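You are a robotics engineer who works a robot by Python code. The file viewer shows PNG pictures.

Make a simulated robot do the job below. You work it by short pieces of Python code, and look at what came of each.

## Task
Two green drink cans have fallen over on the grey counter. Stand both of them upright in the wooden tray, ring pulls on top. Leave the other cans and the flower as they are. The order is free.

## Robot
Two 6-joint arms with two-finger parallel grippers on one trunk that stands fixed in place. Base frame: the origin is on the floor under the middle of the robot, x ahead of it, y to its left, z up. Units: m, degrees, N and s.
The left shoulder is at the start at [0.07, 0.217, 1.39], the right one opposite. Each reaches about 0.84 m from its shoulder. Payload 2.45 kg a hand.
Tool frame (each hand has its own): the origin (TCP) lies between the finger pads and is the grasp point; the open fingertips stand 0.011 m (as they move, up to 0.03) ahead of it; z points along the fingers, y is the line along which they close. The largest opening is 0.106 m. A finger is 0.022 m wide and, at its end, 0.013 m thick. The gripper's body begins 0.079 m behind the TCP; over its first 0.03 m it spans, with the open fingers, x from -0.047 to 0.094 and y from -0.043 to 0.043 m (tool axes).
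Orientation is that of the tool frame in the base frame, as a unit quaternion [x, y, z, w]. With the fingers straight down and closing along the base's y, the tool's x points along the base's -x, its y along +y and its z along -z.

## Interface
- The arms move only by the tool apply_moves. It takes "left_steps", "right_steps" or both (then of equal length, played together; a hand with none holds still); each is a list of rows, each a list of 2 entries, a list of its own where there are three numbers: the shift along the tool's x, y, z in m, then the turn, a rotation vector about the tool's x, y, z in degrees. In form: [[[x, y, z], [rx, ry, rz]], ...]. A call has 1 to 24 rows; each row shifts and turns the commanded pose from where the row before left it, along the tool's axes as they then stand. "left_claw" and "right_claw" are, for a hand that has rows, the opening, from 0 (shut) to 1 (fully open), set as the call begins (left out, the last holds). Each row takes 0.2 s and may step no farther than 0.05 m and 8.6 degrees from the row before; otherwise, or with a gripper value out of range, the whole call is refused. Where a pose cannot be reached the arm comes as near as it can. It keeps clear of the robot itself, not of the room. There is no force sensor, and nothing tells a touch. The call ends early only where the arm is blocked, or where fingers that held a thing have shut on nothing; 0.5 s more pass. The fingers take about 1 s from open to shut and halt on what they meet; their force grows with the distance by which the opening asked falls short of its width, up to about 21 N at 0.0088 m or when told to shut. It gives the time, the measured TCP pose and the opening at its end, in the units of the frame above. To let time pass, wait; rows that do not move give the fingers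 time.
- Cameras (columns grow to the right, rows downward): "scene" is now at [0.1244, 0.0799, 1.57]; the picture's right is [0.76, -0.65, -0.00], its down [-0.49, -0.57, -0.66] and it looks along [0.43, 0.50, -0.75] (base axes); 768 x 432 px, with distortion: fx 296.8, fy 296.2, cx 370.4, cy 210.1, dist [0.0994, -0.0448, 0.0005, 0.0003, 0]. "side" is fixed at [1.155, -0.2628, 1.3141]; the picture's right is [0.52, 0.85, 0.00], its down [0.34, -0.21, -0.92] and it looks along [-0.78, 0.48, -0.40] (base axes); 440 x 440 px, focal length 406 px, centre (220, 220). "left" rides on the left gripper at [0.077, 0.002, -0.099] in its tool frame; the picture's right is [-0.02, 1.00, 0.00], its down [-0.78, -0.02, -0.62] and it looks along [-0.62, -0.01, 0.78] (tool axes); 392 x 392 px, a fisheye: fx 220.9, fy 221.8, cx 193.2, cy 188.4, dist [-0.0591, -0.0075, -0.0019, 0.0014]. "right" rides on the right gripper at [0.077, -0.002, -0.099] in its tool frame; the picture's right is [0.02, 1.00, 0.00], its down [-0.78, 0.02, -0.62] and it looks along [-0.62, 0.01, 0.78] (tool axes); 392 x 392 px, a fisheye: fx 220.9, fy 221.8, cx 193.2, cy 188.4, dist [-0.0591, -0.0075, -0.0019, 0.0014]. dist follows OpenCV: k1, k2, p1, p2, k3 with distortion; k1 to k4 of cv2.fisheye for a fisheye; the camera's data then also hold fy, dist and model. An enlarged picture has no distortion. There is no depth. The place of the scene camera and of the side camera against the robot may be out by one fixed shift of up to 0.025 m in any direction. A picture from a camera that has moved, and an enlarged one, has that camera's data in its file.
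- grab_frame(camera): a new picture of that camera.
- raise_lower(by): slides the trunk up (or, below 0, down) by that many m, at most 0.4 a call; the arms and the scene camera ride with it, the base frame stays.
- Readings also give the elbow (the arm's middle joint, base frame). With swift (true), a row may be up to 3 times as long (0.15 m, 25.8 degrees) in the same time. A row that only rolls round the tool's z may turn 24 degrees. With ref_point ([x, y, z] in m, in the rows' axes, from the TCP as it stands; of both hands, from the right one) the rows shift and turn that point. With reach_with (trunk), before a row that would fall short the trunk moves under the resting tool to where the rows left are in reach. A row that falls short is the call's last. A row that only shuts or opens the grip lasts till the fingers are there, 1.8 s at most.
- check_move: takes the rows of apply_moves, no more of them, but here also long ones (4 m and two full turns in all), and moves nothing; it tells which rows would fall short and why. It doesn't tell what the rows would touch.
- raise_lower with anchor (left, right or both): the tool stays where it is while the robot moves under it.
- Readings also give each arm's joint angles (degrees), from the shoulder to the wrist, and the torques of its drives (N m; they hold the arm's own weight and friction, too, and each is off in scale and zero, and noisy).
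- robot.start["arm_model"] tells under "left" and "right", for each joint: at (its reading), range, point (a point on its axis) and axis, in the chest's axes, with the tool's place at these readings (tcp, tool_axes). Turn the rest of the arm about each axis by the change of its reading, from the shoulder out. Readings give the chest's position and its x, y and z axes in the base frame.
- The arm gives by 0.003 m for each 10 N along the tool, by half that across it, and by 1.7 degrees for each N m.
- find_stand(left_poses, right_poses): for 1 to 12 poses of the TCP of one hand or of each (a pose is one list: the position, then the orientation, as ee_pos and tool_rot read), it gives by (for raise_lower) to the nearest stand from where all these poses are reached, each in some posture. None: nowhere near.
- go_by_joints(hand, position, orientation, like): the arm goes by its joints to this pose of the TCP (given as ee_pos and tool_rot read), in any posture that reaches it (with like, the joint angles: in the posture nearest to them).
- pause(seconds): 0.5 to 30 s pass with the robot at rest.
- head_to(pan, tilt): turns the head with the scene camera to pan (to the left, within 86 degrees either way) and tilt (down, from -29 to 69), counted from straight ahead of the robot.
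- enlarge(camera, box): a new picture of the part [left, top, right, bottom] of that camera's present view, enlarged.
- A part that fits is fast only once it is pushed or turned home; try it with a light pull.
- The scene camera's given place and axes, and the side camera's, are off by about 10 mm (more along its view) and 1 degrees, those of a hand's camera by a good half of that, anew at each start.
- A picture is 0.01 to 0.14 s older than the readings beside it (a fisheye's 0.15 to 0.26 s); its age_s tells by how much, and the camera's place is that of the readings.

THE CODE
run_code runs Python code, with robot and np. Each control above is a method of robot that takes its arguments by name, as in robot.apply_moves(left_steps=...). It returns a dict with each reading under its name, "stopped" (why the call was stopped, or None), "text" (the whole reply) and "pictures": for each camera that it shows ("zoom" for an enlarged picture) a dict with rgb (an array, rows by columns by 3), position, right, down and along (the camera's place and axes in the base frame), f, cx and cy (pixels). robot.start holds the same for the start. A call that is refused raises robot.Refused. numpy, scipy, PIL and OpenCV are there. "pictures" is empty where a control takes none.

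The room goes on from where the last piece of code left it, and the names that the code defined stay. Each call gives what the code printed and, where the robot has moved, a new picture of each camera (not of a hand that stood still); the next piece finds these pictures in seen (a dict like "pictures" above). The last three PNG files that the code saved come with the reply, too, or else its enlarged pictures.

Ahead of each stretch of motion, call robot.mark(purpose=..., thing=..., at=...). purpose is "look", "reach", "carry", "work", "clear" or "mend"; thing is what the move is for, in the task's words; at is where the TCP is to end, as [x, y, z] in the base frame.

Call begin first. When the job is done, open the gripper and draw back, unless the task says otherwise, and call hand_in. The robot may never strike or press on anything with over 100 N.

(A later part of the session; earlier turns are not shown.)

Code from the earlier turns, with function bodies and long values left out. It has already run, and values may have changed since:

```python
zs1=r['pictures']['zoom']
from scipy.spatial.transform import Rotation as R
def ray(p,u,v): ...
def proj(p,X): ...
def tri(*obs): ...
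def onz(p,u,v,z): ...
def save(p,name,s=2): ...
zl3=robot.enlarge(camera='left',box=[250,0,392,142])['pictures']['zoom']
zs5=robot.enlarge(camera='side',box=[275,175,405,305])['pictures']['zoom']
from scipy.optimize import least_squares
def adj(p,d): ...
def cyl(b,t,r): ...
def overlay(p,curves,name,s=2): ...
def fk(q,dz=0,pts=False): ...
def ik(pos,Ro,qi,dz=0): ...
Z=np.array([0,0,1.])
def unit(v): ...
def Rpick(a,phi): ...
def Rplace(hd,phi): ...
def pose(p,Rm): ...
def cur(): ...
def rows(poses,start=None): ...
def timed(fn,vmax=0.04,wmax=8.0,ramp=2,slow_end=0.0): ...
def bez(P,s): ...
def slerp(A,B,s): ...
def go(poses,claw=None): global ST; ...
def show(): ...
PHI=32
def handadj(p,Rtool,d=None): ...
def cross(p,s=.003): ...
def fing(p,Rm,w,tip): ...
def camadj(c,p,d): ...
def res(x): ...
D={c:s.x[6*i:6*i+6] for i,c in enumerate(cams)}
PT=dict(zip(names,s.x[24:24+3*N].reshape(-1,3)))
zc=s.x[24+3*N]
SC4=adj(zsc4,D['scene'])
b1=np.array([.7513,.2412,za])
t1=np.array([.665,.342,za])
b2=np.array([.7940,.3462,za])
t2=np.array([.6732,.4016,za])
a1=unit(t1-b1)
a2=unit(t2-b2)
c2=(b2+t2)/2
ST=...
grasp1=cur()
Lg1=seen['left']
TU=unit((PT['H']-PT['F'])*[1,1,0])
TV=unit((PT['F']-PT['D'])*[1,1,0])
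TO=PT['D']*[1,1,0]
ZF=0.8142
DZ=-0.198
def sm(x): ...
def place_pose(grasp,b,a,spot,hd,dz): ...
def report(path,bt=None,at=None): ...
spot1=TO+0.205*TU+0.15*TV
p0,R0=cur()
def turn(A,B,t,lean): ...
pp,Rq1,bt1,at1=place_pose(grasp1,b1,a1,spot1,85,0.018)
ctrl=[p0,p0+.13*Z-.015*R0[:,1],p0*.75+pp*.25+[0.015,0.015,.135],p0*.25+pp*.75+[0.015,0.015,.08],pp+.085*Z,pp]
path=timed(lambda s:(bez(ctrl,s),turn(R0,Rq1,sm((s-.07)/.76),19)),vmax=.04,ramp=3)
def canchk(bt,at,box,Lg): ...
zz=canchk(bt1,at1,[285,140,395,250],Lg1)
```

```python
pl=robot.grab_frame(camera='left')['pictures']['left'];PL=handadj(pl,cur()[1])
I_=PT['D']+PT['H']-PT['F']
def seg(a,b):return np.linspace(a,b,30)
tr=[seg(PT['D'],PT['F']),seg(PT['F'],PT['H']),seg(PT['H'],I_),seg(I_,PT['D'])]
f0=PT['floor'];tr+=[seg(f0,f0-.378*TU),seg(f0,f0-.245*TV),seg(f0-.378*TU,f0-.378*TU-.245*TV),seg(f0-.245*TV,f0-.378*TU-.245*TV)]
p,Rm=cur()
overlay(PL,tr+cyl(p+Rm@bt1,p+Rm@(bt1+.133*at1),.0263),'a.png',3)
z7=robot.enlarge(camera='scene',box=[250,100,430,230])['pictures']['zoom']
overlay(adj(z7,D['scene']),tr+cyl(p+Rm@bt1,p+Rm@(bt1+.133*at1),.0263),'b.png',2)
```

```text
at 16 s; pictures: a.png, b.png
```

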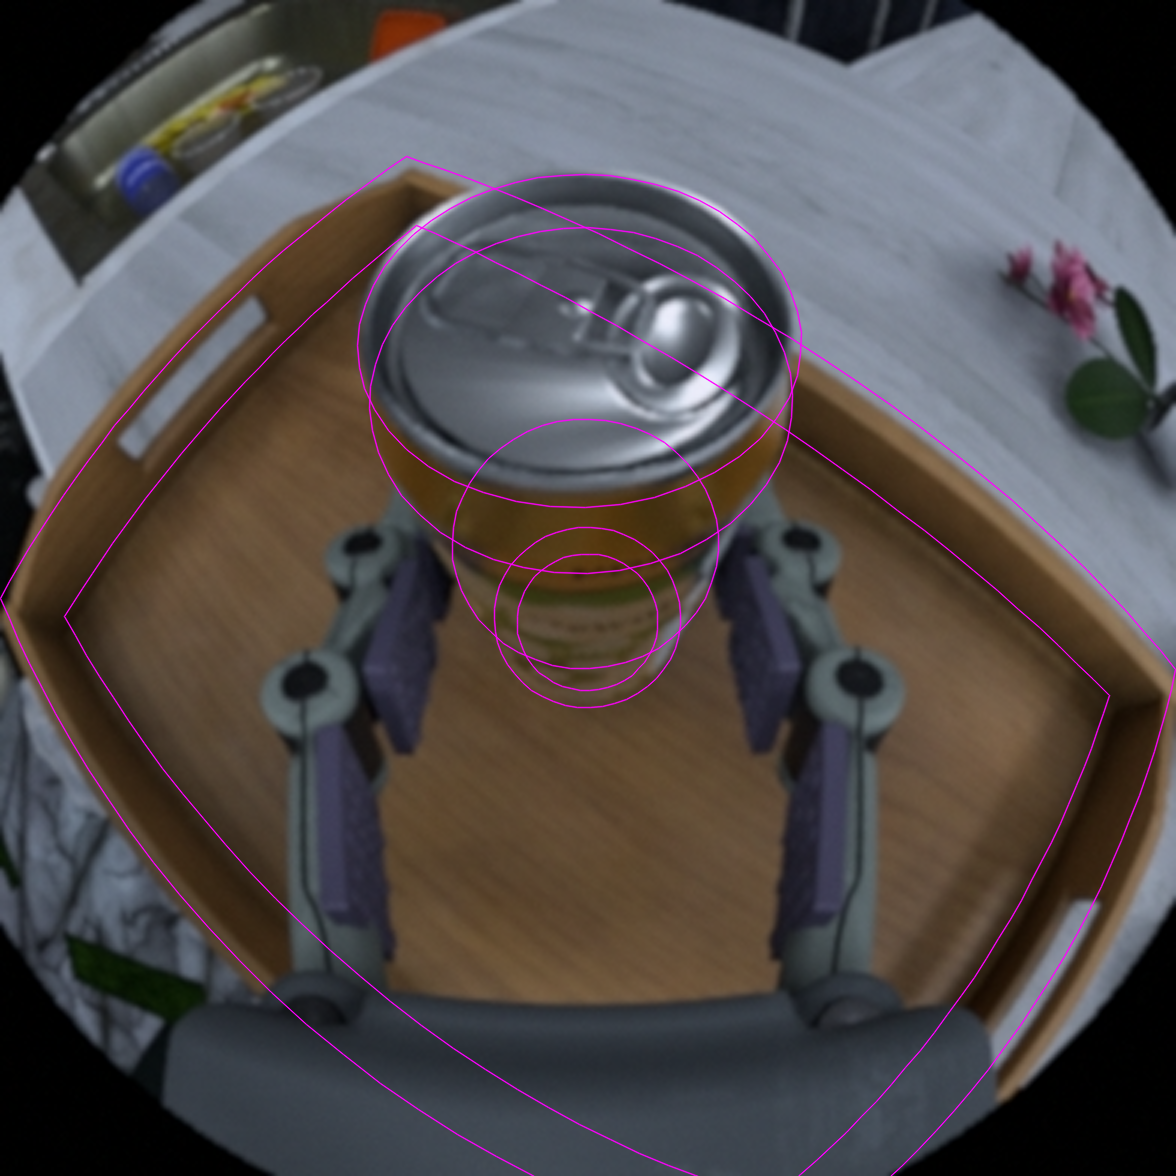

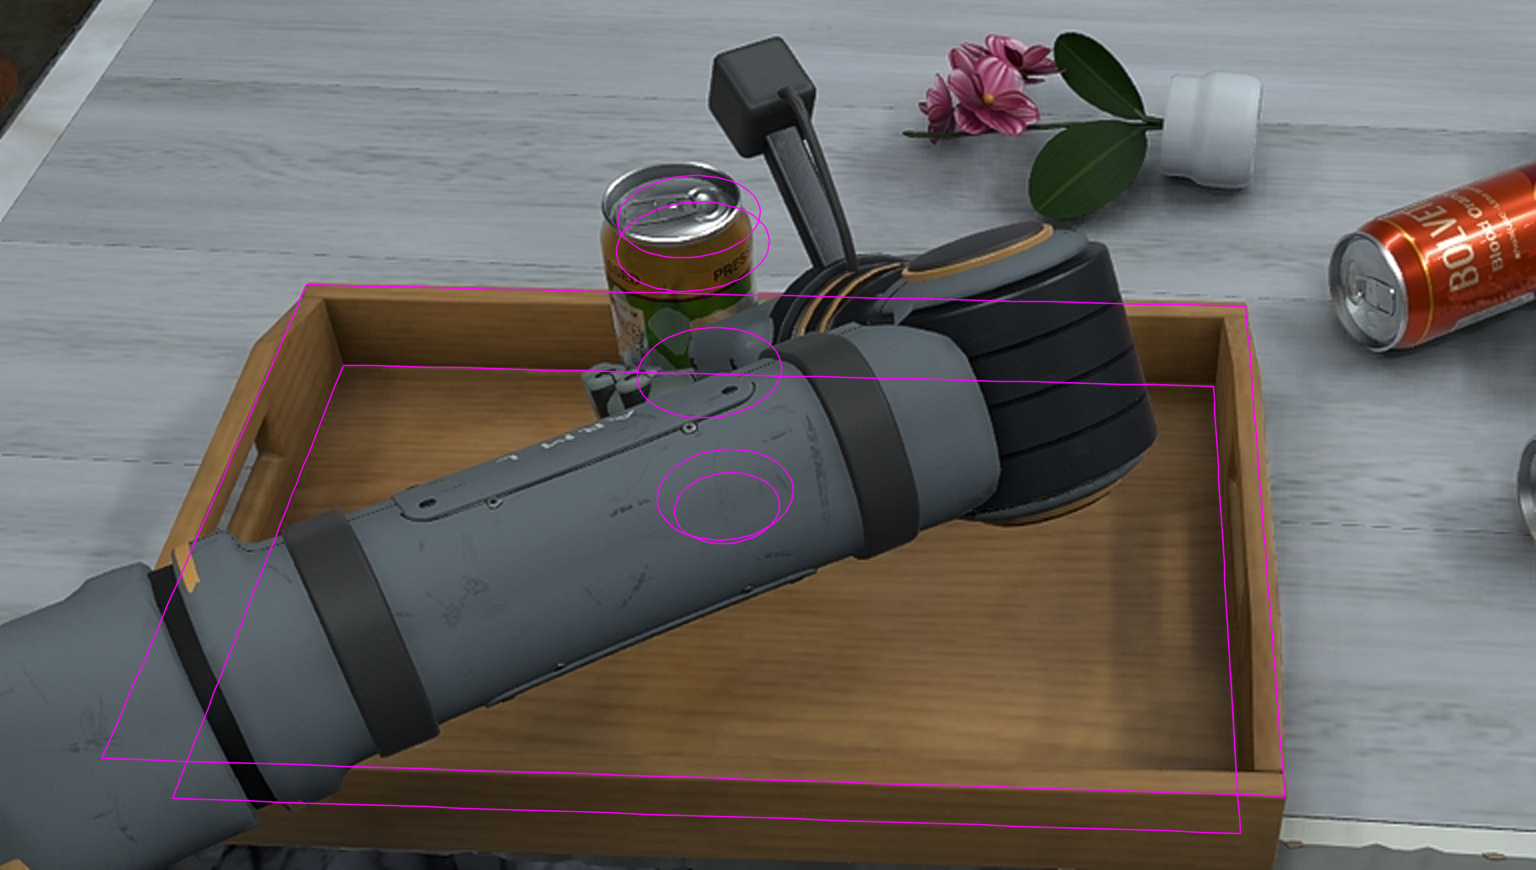

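```python
X,e=tri((adj(z7,D['scene']),671/2,199/2),(adj(zz,D['side']),520/2,315/2));print(X,e,'pred',p+Rm@(bt1+.133*at1))
print('floor corners',tri((adj(z7,D['scene']),343/2,365/2),(adj(zz,D['side']),683/2,567/2)),tri((adj(z7,D['scene']),1216/2,384/2),(adj(zl3,D['left']),396/2,640/2)))
def f(x):
    q=adj(PL,np.r_[x,0,0,0]);return np.r_[proj(q,PT['H'])[0]-[410/3,168/3],proj(q,PT['F'])[0]-[1178/3,690/3],proj(q,f0-.245*TV)[0]-[62/3,630/3],proj(q,f0-.378*TU)[0]-[1112/3,712/3]]
s_=least_squares(f,np.zeros(3));print(s_.x,s_.fun)
```

```text
[0.4211 0.6126 0.9682] [0.0007582650297420484, 0.0007582650297421235] pred [0.4224 0.6045 0.9662]
floor corners (array([0.3596, 0.8069, 0.8133]), [0.0002472510649891648, 0.00024725106498935616]) (array([0.6147, 0.5312, 0.844 ]), [0.005340602941461227, 0.005340602941461332])
[-0.0014  0.0077  0.0008] [-0.9592 -0.8223  0.0784 -0.9129  1.076   1.2327 -0.0374  0.1684]
at 16 s; pictures: none, as the robot has not moved
```

```python
p0,R0=cur();pe=p0-0.0215*Z
robot.mark(purpose='carry',thing='first green drink can',at=[float(x) for x in pe])
go([(p0-d*Z,R0) for d in(0.008,0.015,0.0195,0.0215)])
zz=canchk(bt1,at1,[285,140,395,250],Lg1)
z8=robot.enlarge(camera='side',box=[308,172,381,245])['pictures']['zoom'];save(z8,'c.png',2)
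```

```text
{'stopped': None, 't': 17.4, 'left_ee_pos': [0.4197, 0.5974, 0.8797], 'left_tool_rot': [0.644, 0.591, 0.357, -0.33], 'left_grip_width': 0.0521, 'left_joint angles': [-5.5, 50.2, 0.0, 103.0, -8.4, -96.0, -89.8], 'left_joint torques': [10.61, 13.8, 1.49, 2.8, -2.0, -0.13, -0.39], 'chest position': [0.0024, 0.0018, 1.1905]}
bottom [0.4218 0.6047 0.8117] axis [ 0.0002 -0.0009  1.    ]
at 17 s; pictures: scene, left, side, a.png, b.png, c.png
```

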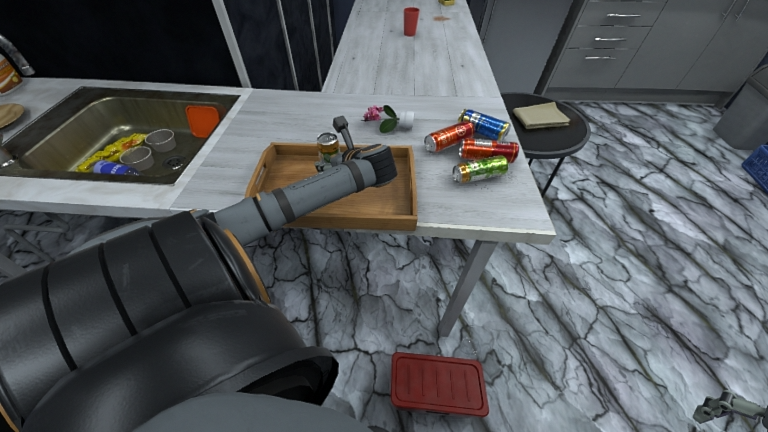

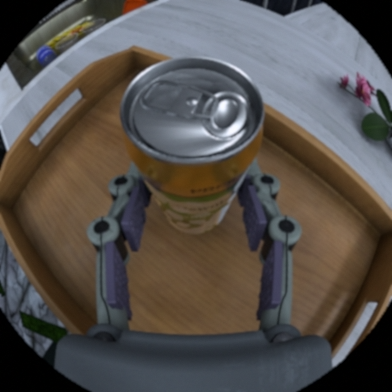

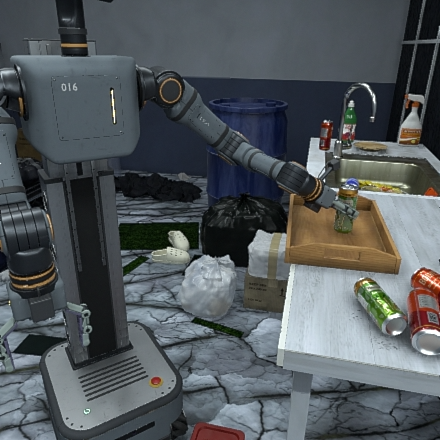

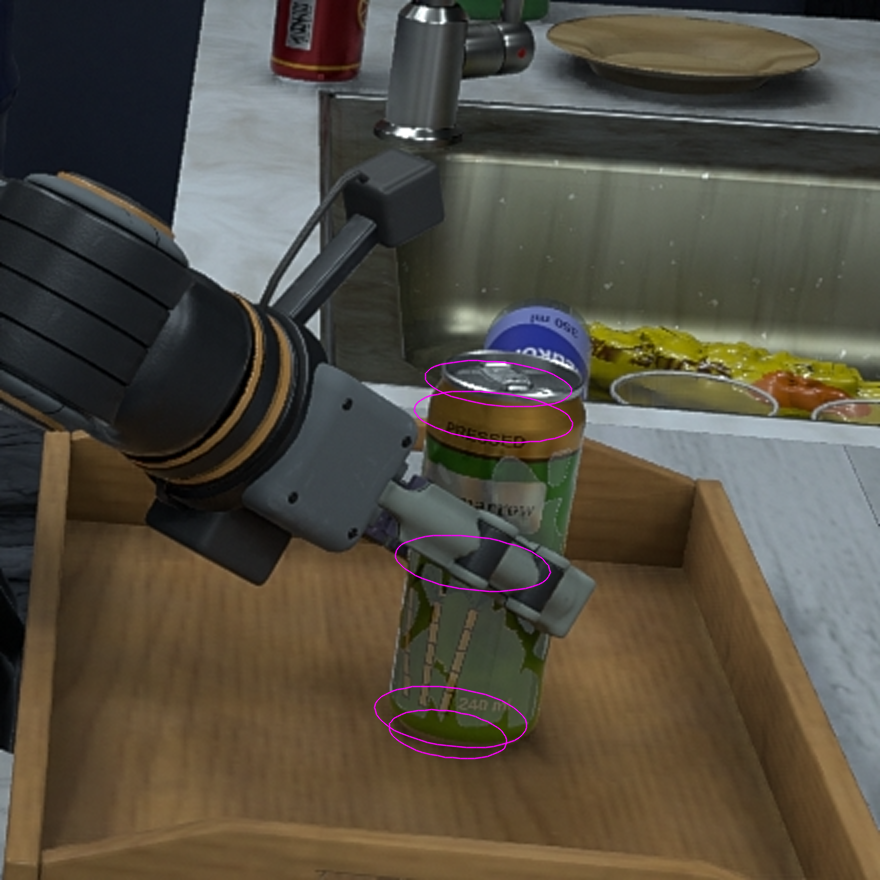

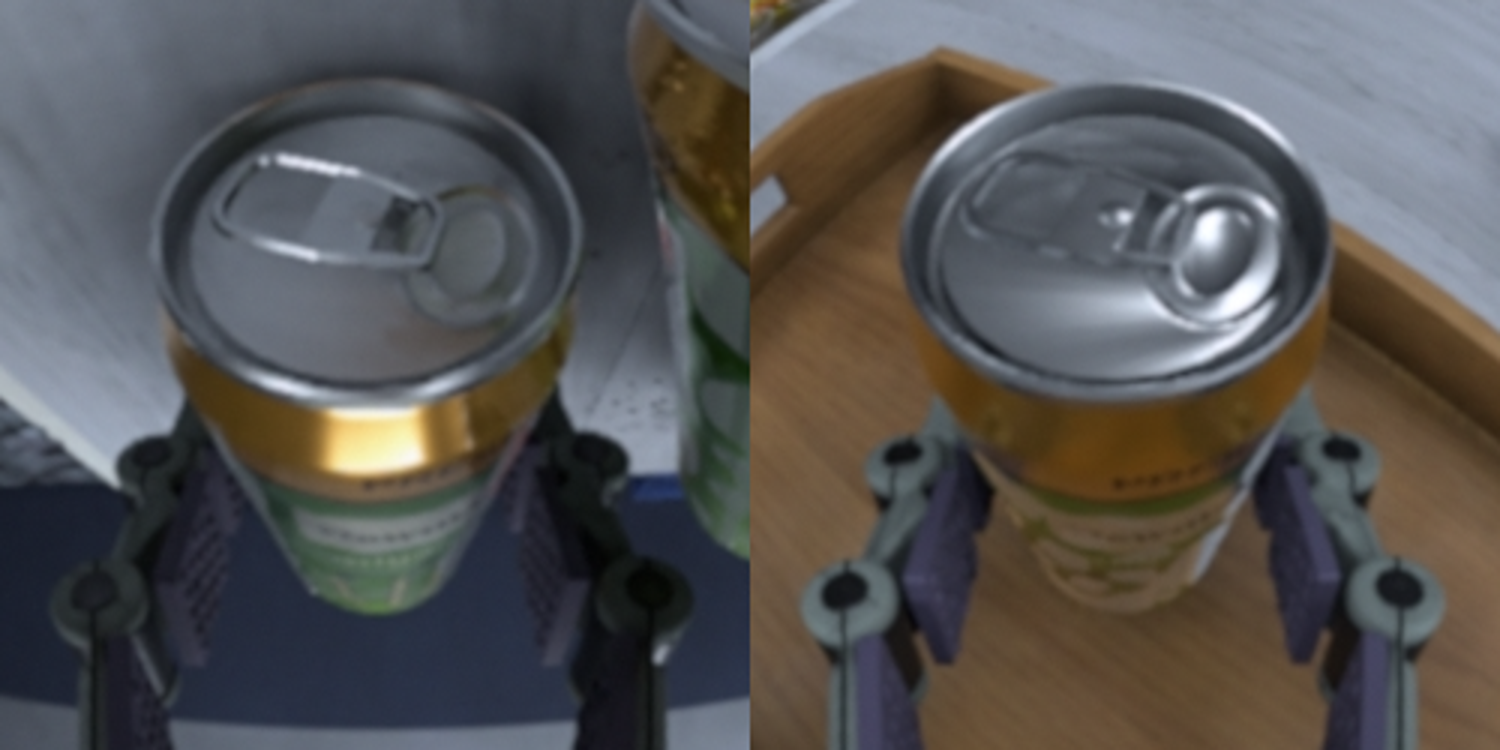

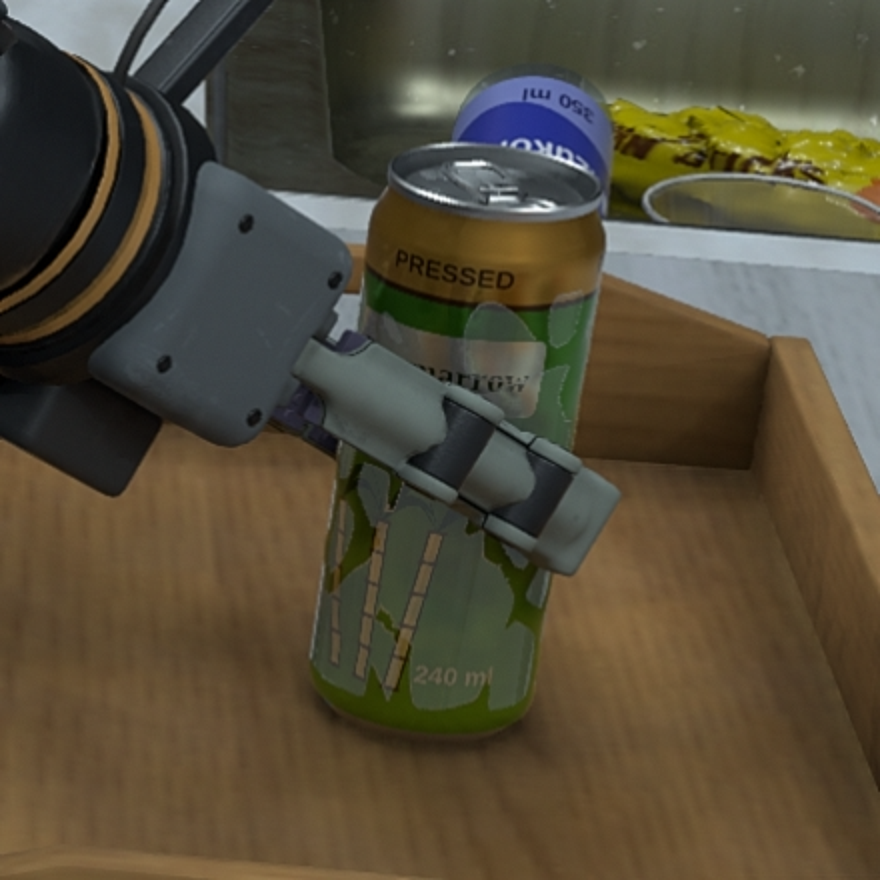

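```python
p0,R0=cur()
robot.mark(purpose='clear',thing='first green drink can',at=[float(x) for x in p0-.001*Z])
go([(p0-.001*Z,R0)]*2,claw=0.70)
z8b=robot.enlarge(camera='side',box=[308,172,381,245])['pictures']['zoom'];save(z8b,'a.png',2)
z9=robot.enlarge(camera='scene',box=[410,110,540,195])['pictures']['zoom']
z10=robot.enlarge(camera='side',box=[340,260,440,360])['pictures']['zoom']
S1=adj(zs1,D['side'])
b3=onz(S1,413,287,zc+.029);t3=onz(SC4,603/2,236/2,zc+.029);print(b3,t3,np.linalg.norm(t3-b3))
cs=cyl(b2,t2,.0263)+cyl(b3,t3,.029)
overlay(adj(z9,D['scene']),cs,'b.png',2);overlay(adj(z10,D['side']),cs,'c.png',2)
```

```text
{'stopped': None, 't': 18.4, 'left_ee_pos': [0.4194, 0.5963, 0.8793], 'left_tool_rot': [0.644, 0.591, 0.356, -0.33], 'left_grip_width': 0.0744, 'left_joint angles': [-5.7, 50.3, 0.0, 103.0, -8.3, -95.9, -89.7], 'left_joint torques': [9.26, 13.43, 1.57, 2.38, -1.42, -0.17, -0.35], 'chest position': [0.0022, 0.0014, 1.1905]}
[0.8569 0.3505 0.8337] [0.7656 0.464  0.8337] 0.145647177040967
at 18 s; pictures: scene, left, side, a.png, b.png, c.png
```

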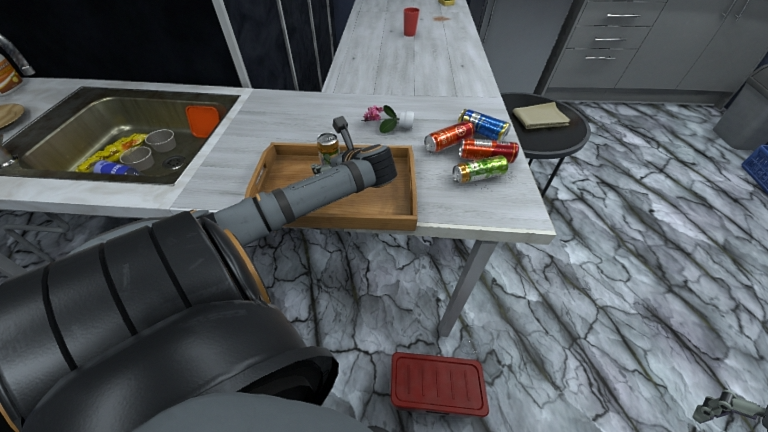

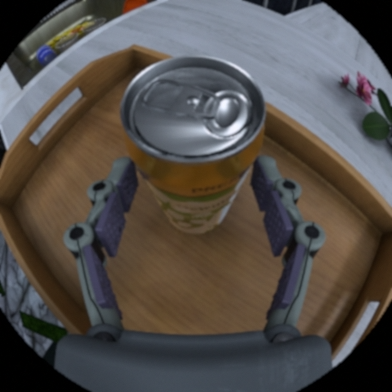

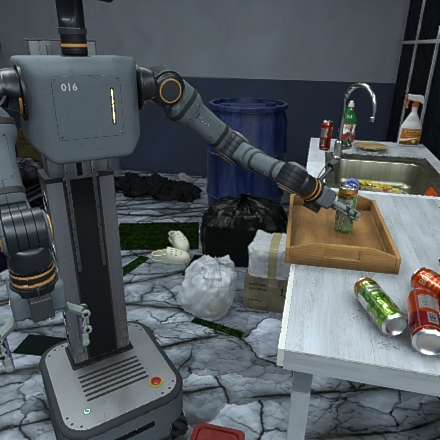

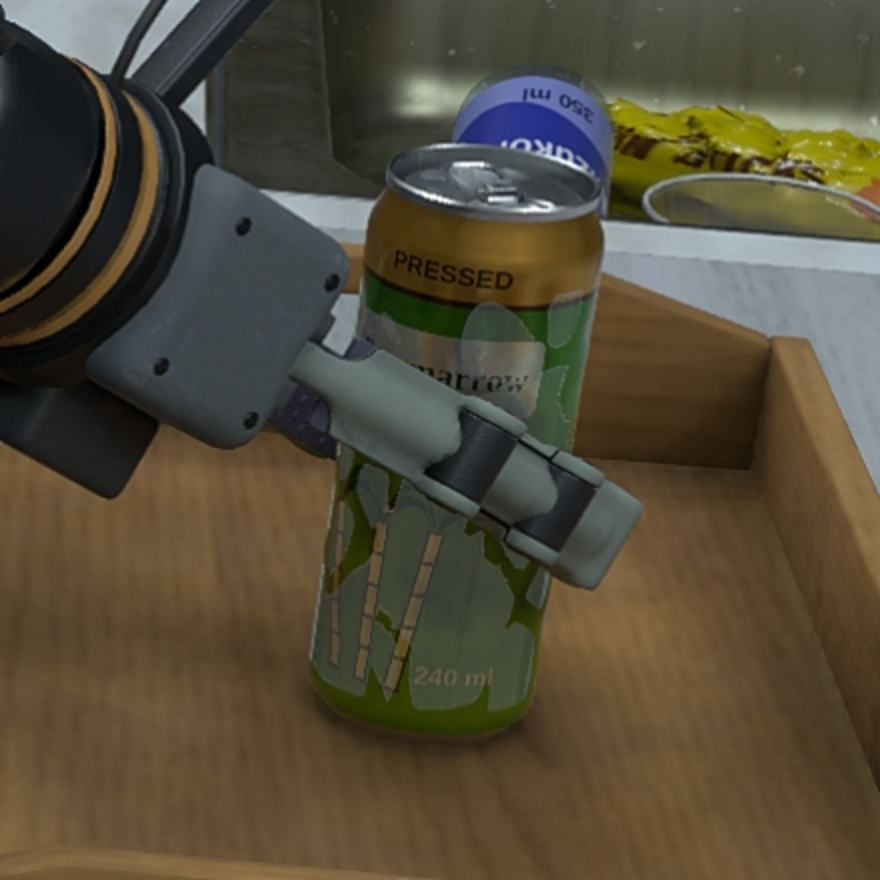

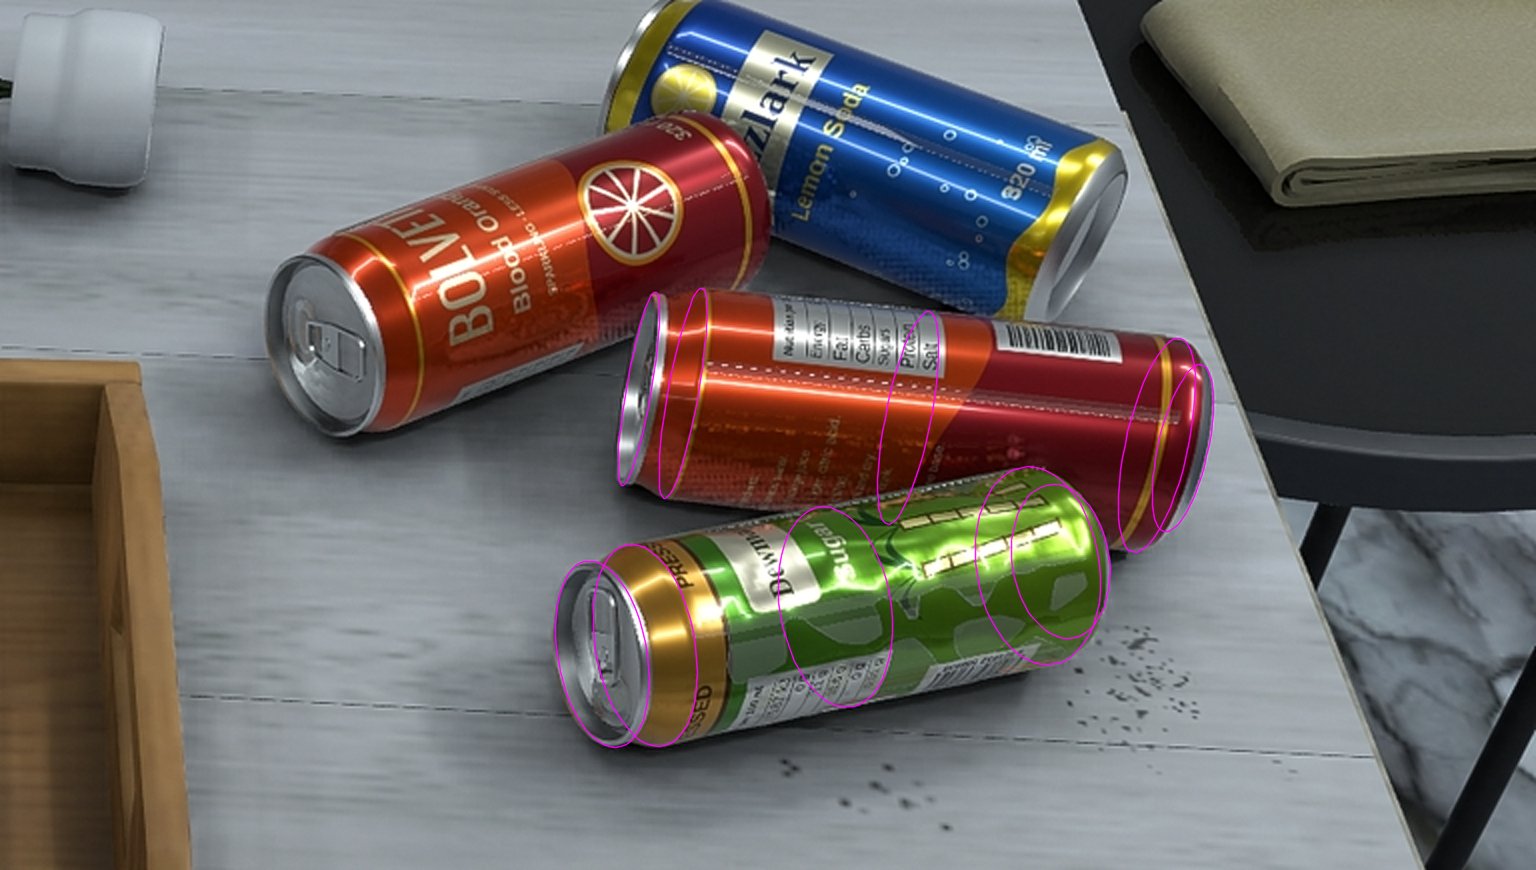

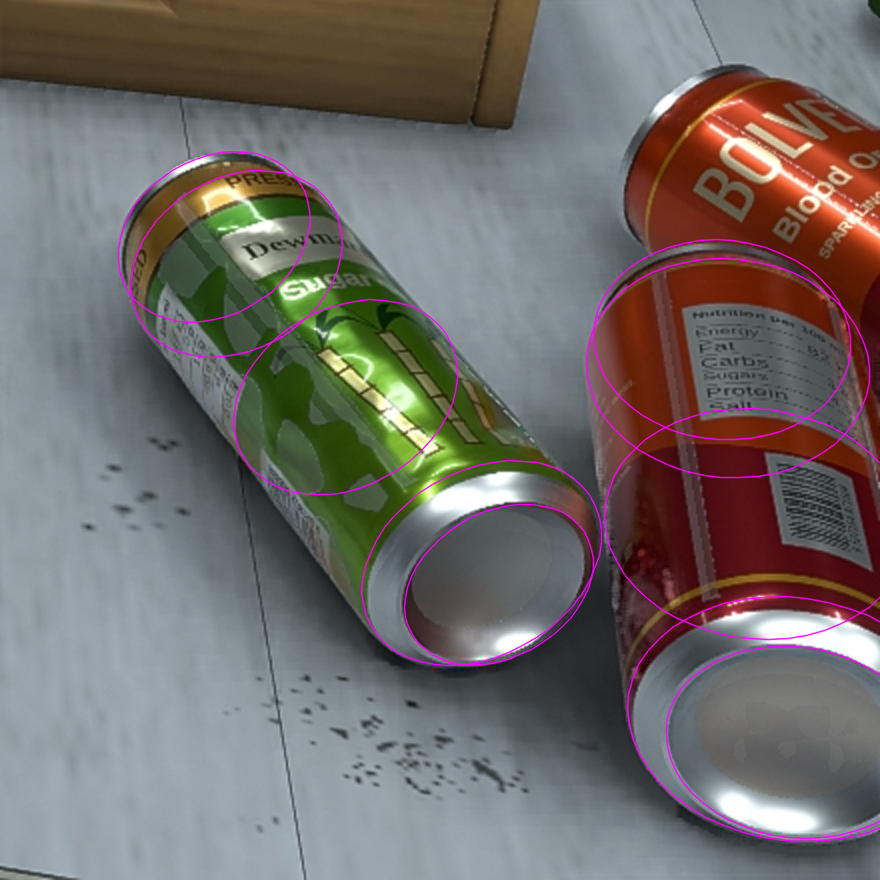

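```python
import itertools
def boxpts(xs,ys,zs,n=4):return np.array(list(itertools.product(np.linspace(*xs,n),np.linspace(*ys,n),np.linspace(*zs,n))))
def handpts(w):
    P=[boxpts((-.047,.03),(-.043,.043),(-.13,-.079),6),boxpts((.065,.10),(-.014,.016),(-.125,-.092)),boxpts((-.045,.045),(-.045,.045),(-.26,-.13))]
    for sg in(1,-1):
        P+=[boxpts((-.011,.011),(sg*w/2,sg*(w/2+.014)),(-.005,.022)),boxpts((-.012,.012),(sg*w/2,sg*(w/2+.021)),(-.051,-.005))]
    return np.vstack(P)
def dcyl(P,b,t,r):
    a=unit(t-b);L=np.linalg.norm(t-b);s=(P-b)@a;rad=np.linalg.norm(P-b-np.outer(s,a),axis=1)-r;ax=np.maximum(-s,s-L)
    return float(np.where((rad>0)|(ax>0),np.hypot(np.maximum(rad,0),np.maximum(ax,0)),np.maximum(rad,ax)).min())
def dtray(P):
    Q=np.c_[(P-TO)@TU,(P-TO)@TV,P[:,2]];o=[]
    for lo,hi in(((0,0,.8),(.012,.267,.865)),((0,0,.8),(.4,.012,.849)),((0,.255,.8),(.4,.267,.849))):
        o.append(np.linalg.norm(np.maximum(0,np.maximum(lo-Q,Q-hi)),axis=1).min())
    return float(min(o))
p0,R0=cur();sb1=p0+R0@bt1;rel1=(p0,R0)
def clear(path,w):
    H=handpts(w)
    for p,Rm in path:
        P=p+H@Rm.T;print('can1 %.3f can2 %.3f red %.3f tray %.3f low %.3f'%(dcyl(P,sb1,sb1+.135*Z,.0263),dcyl(P,b2,t2,.0263),dcyl(P,b3,t3,.029),dtray(P),P[:,2].min()))
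Rp2=Rpick(a2,PHI);g2=c2+0.003*a2-0.009*Rp2[:,2];pre2=g2+0.055*Z+0.014*a2
back=unit(-R0[:,2]*[1,1,0])
pr=p0+0.058*back+0.03*Z
ctrl=[pr,pr+.035*back+.02*Z,(pr+pre2)/2+[0.0,0.0,.06],pre2+.06*Z+.02*a2,pre2]
def fn(s):
    if s<.2:return p0+(pr-p0)*s/.2,R0
    t=(s-.2)/.8;return bez(ctrl,t),turn(R0,Rp2,sm((t-.03)/.9),19)
path=timed(fn,vmax=.04,ramp=3);print(len(path));report(path+[(g2,Rp2)]);clear(path,.074);clear([(g2+.02*Z,Rp2),(g2,Rp2)],.066)
print(robot.check_move(left_steps=rows(path+[(g2,Rp2)]))['text'])
```

```text
20
[0.419 0.586 0.884] [ -5.  49.   0. 104.  -9. -97. -91.] 0.0 elbow z 0.99 
[0.417 0.566 0.895] [  -5.   47.    0.  108.  -11. -101.  -92.] 0.0 elbow z 0.99 
[0.415 0.536 0.91 ] [  -3.   43.    0.  113.  -16. -106.  -96.] 0.0 elbow z 0.97 
[0.431 0.517 0.922] [   2.   38.    0.  113.  -18. -108.  -95.] 0.0 elbow z 0.96 
[0.446 0.507 0.927] [   5.   37.    0.  113.  -15. -108.  -90.] 0.0 elbow z 0.96 
[0.462 0.499 0.931] [   8.   37.    0.  112.  -11. -108.  -84.] 0.0 elbow z 0.96 
[0.477 0.491 0.935] [  10.   37.    0.  111.   -6. -107.  -78.] 0.0 elbow z 0.96 
[0.494 0.483 0.938] [  12.   38.    0.  110.   -1. -106.  -71.] 0.0 elbow z 0.97 
[0.51  0.476 0.94 ] [  15.   39.    0.  109.    5. -104.  -65.] 0.0 elbow z 0.97 
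[0.528 0.468 0.942] [  17.   39.    0.  107.   11. -101.  -60.] 0.0 elbow z 0.98 
[0.546 0.46  0.943] [ 19.  40.   0. 104.  17. -98. -55.] 0.0 elbow z 0.98 
[0.565 0.451 0.944] [ 21.  40.   0. 101.  22. -95. -51.] 0.0 elbow z 0.99 
[0.585 0.443 0.944] [ 24.  39.   0.  97.  27. -92. -48.] 0.0 elbow z 0.99 
[0.605 0.434 0.944] [ 28.  37.   0.  91.  31. -90. -45.] 0.0 elbow z 1.00 
[0.626 0.425 0.942] [ 32.  35.   0.  85.  34. -88. -43.] 0.0 elbow z 1.00 
[0.647 0.415 0.938] [ 36.  33.   0.  78.  37. -87. -41.] 0.0 elbow z 1.01 
[0.67  0.404 0.931] [ 42.  30.   0.  69.  38. -85. -39.] 0.0 elbow z 1.02 
[0.695 0.392 0.919] [ 47.  27.   0.  58.  38. -82. -38.] 0.0 elbow z 1.03 
[0.709 0.385 0.904] [ 51.  24.   0.  50.  36. -78. -40.] 0.0 elbow z 1.04 
[0.714 0.383 0.894] [ 51.  24.   0.  47.  35. -76. -41.] 0.0 elbow z 1.04 
[0.727 0.377 0.839] [ 56.  21.   0.  30.  35. -65. -48.] 0.0 elbow z 1.06 
can1 0.009 can2 0.232 red 0.291 tray 0.045 low 0.863
can1 0.012 can2 0.232 red 0.289 tray 0.049 low 0.874
can1 0.030 can2 0.231 red 0.288 tray 0.063 low 0.889
can1 0.040 can2 0.216 red 0.273 tray 0.070 low 0.896
can1 0.047 can2 0.206 red 0.261 tray 0.071 low 0.895
can1 0.058 can2 0.198 red 0.250 tray 0.073 low 0.894
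can1 0.071 can2 0.190 red 0.237 tray 0.075 low 0.893
can1 0.086 can2 0.178 red 0.224 tray 0.078 low 0.893
can1 0.105 can2 0.166 red 0.211 tray 0.062 low 0.893
can1 0.117 can2 0.155 red 0.197 tray 0.043 low 0.894
can1 0.112 can2 0.142 red 0.183 tray 0.032 low 0.896
can1 0.110 can2 0.128 red 0.168 tray 0.034 low 0.899
can1 0.111 can2 0.108 red 0.152 tray 0.037 low 0.899
can1 0.117 can2 0.089 red 0.136 tray 0.054 low 0.900
can1 0.126 can2 0.075 red 0.118 tray 0.077 low 0.902
can1 0.138 can2 0.063 red 0.099 tray 0.098 low 0.902
can1 0.152 can2 0.053 red 0.078 tray 0.094 low 0.901
can1 0.171 can2 0.046 red 0.053 tray 0.080 low 0.894
can1 0.185 can2 0.034 red 0.036 tray 0.067 low 0.879
can1 0.190 can2 0.027 red 0.028 tray 0.059 low 0.869
can1 0.203 can2 0.007 red 0.007 tray 0.043 low 0.834
can1 0.194 can2 0.007 red 0.005 tray 0.033 low 0.814
every row is in reach
at 18 s; pictures: scene, side
```

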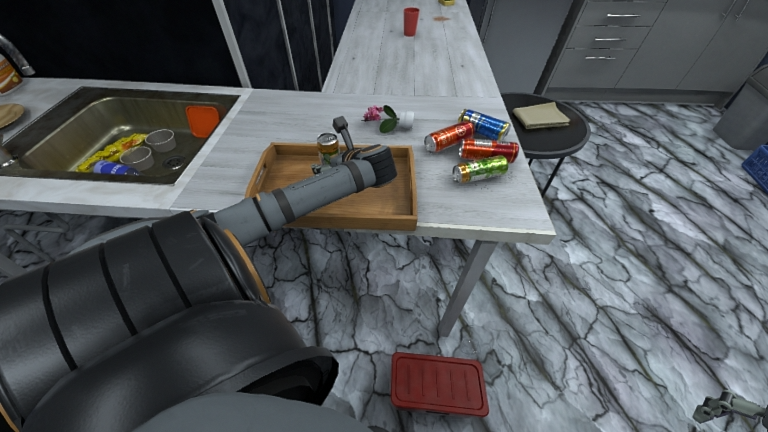

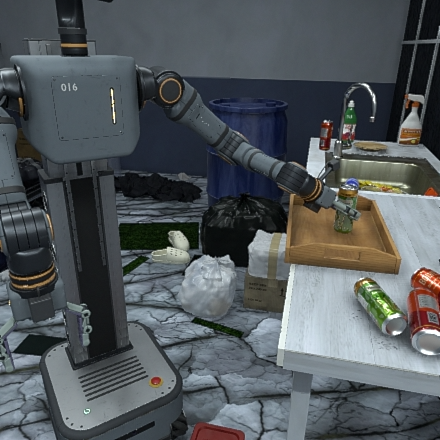

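```python
g2=c2+0.006*a2-0.009*Rp2[:,2];pre2=g2+0.055*Z+0.014*a2
ctrl=[pr,pr+.035*back+.02*Z,(pr+pre2)/2+[0.0,0.0,.065],pre2+.06*Z+.02*a2,pre2]
path=timed(fn,vmax=.04,ramp=3)
robot.mark(purpose='reach',thing='second green drink can',at=[float(x) for x in g2])
go(path)
print(pre2,g2,np.degrees(R.from_matrix(cur()[1].T@Rp2).as_rotvec()))
pl=robot.grab_frame(camera='left')['pictures']['left'];zz=robot.enlarge(camera='side',box=[310,220,440,350])['pictures']['zoom']
ex=fing(*cur(),.074,.02)+fing(g2,Rp2,.066,.02)
overlay(handadj(pl,cur()[1]),cs+ex,'a.png');overlay(adj(zz,D['side']),cs+ex,'b.png')
```

```text
{'stopped': None, 't': 22.9, 'left_ee_pos': [0.7123, 0.3839, 0.8942], 'left_tool_rot': [0.205, 0.939, -0.061, 0.27], 'left_grip_width': 0.0744, 'left_joint angles': [49.7, 24.3, 0.0, 50.7, 36.5, -77.7, -40.0], 'left_joint torques': [19.44, 6.27, 1.62, 5.59, 0.24, 0.5, -0.32], 'chest position': [0.0046, 0.0004, 1.1915]}
[0.7111 0.3842 0.8936] [0.7238 0.3784 0.8386] [-0.218   0.1324  0.0683]
at 23 s; pictures: scene, left, side, a.png, b.png
```

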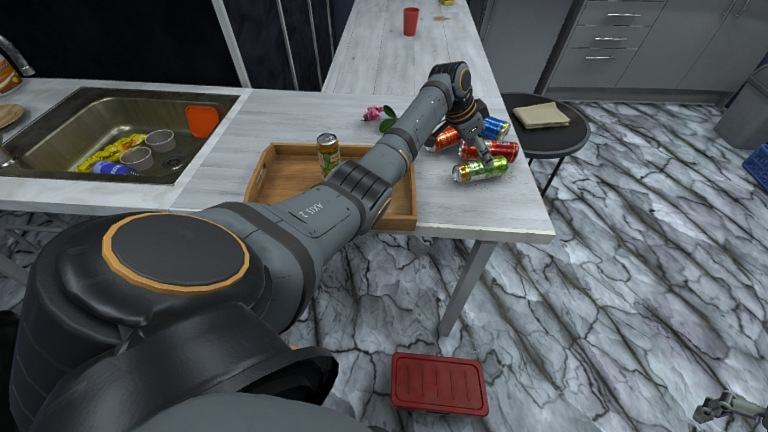

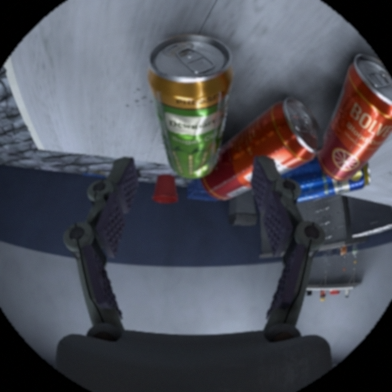

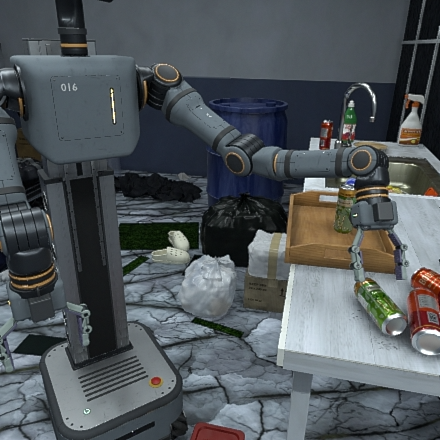

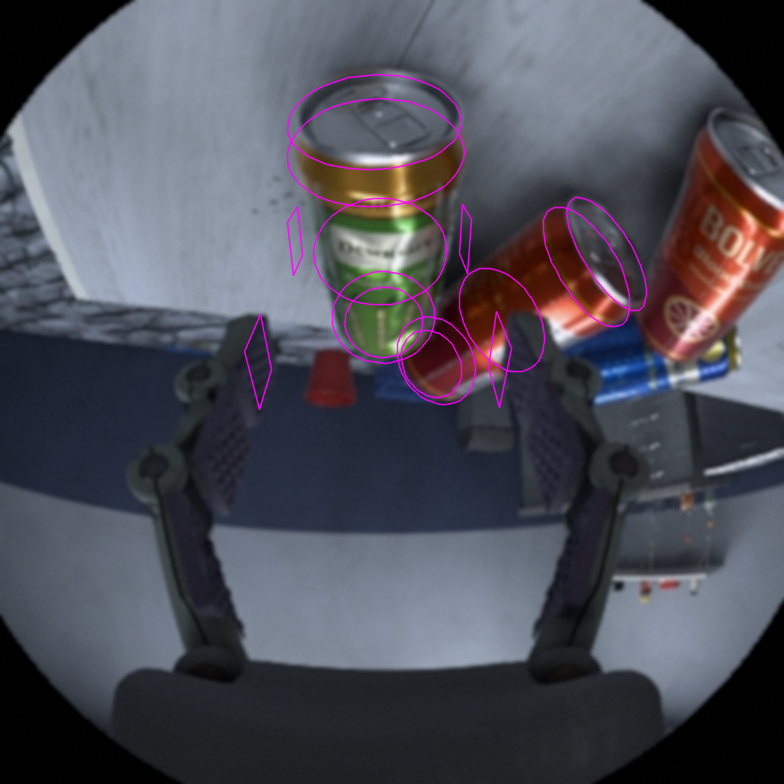

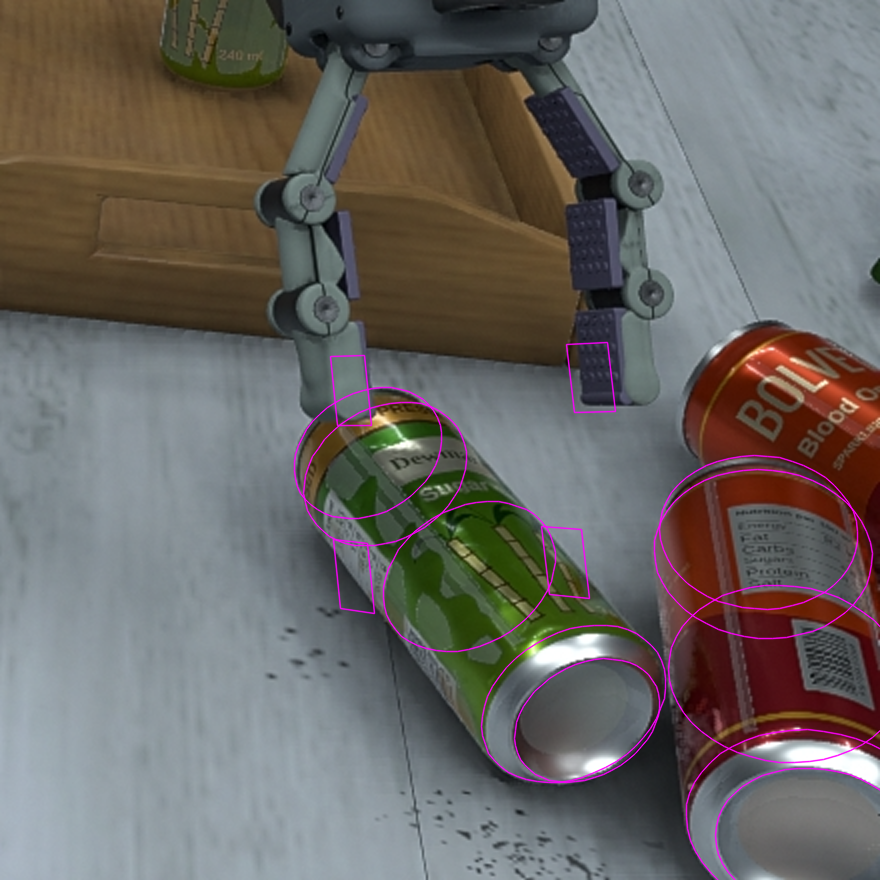

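```python
g2=c2+0.006*a2-0.009*Rp2[:,2]-0.0015*Rp2[:,1]-0.0005*Z
p0,R0=cur()
robot.mark(purpose='reach',thing='second green drink can',at=[float(x) for x in g2])
go(timed(lambda s:(bez([p0,g2+.025*Z+.004*a2,g2],s),slerp(R0,Rp2,s)),vmax=.018),claw=0.62)
print(g2)
if not ST['stopped']:
    ST=robot.apply_moves(left_steps=[[[0,0,0],[0,0,0]]],left_claw=0.0);show()
grasp2=cur()
zz=robot.enlarge(camera='side',box=[310,220,440,350])['pictures']['zoom']
overlay(adj(zz,D['side']),cs,'b.png')
Lg2=robot.grab_frame(camera='left')['pictures']['left']
overlay(handadj(Lg2,grasp2[1]),cs,'a.png');overlay(handadj(Lg1,grasp1[1]),cyl(b1,t1,.0263),'c.png')
```

```text
{'stopped': None, 't': 24.5, 'left_ee_pos': [0.723, 0.3779, 0.8378], 'left_tool_rot': [0.206, 0.94, -0.058, 0.267], 'left_grip_width': 0.0654, 'left_joint angles': [52.6, 21.2, 0.0, 36.9, 34.8, -67.8, -45.8], 'left_joint torques': [20.72, 5.67, 1.5, 5.47, 0.32, 0.44, -0.41], 'chest position': [0.0046, 0.0004, 1.1915]}
[0.7232 0.377  0.8381]
{'stopped': None, 't': 25.9, 'left_ee_pos': [0.7223, 0.3775, 0.8387], 'left_tool_rot': [0.207, 0.939, -0.056, 0.269], 'left_grip_width': 0.052, 'left_joint angles': [52.4, 21.2, 0.0, 37.3, 34.7, -67.8, -45.7], 'left_joint torques': [19.27, 5.76, 1.37, 5.01, 0.35, 0.11, -0.31], 'chest position': [0.0043, 0.0004, 1.1915]}
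at 26 s; pictures: scene, left, side, b.png, a.png, c.png
```

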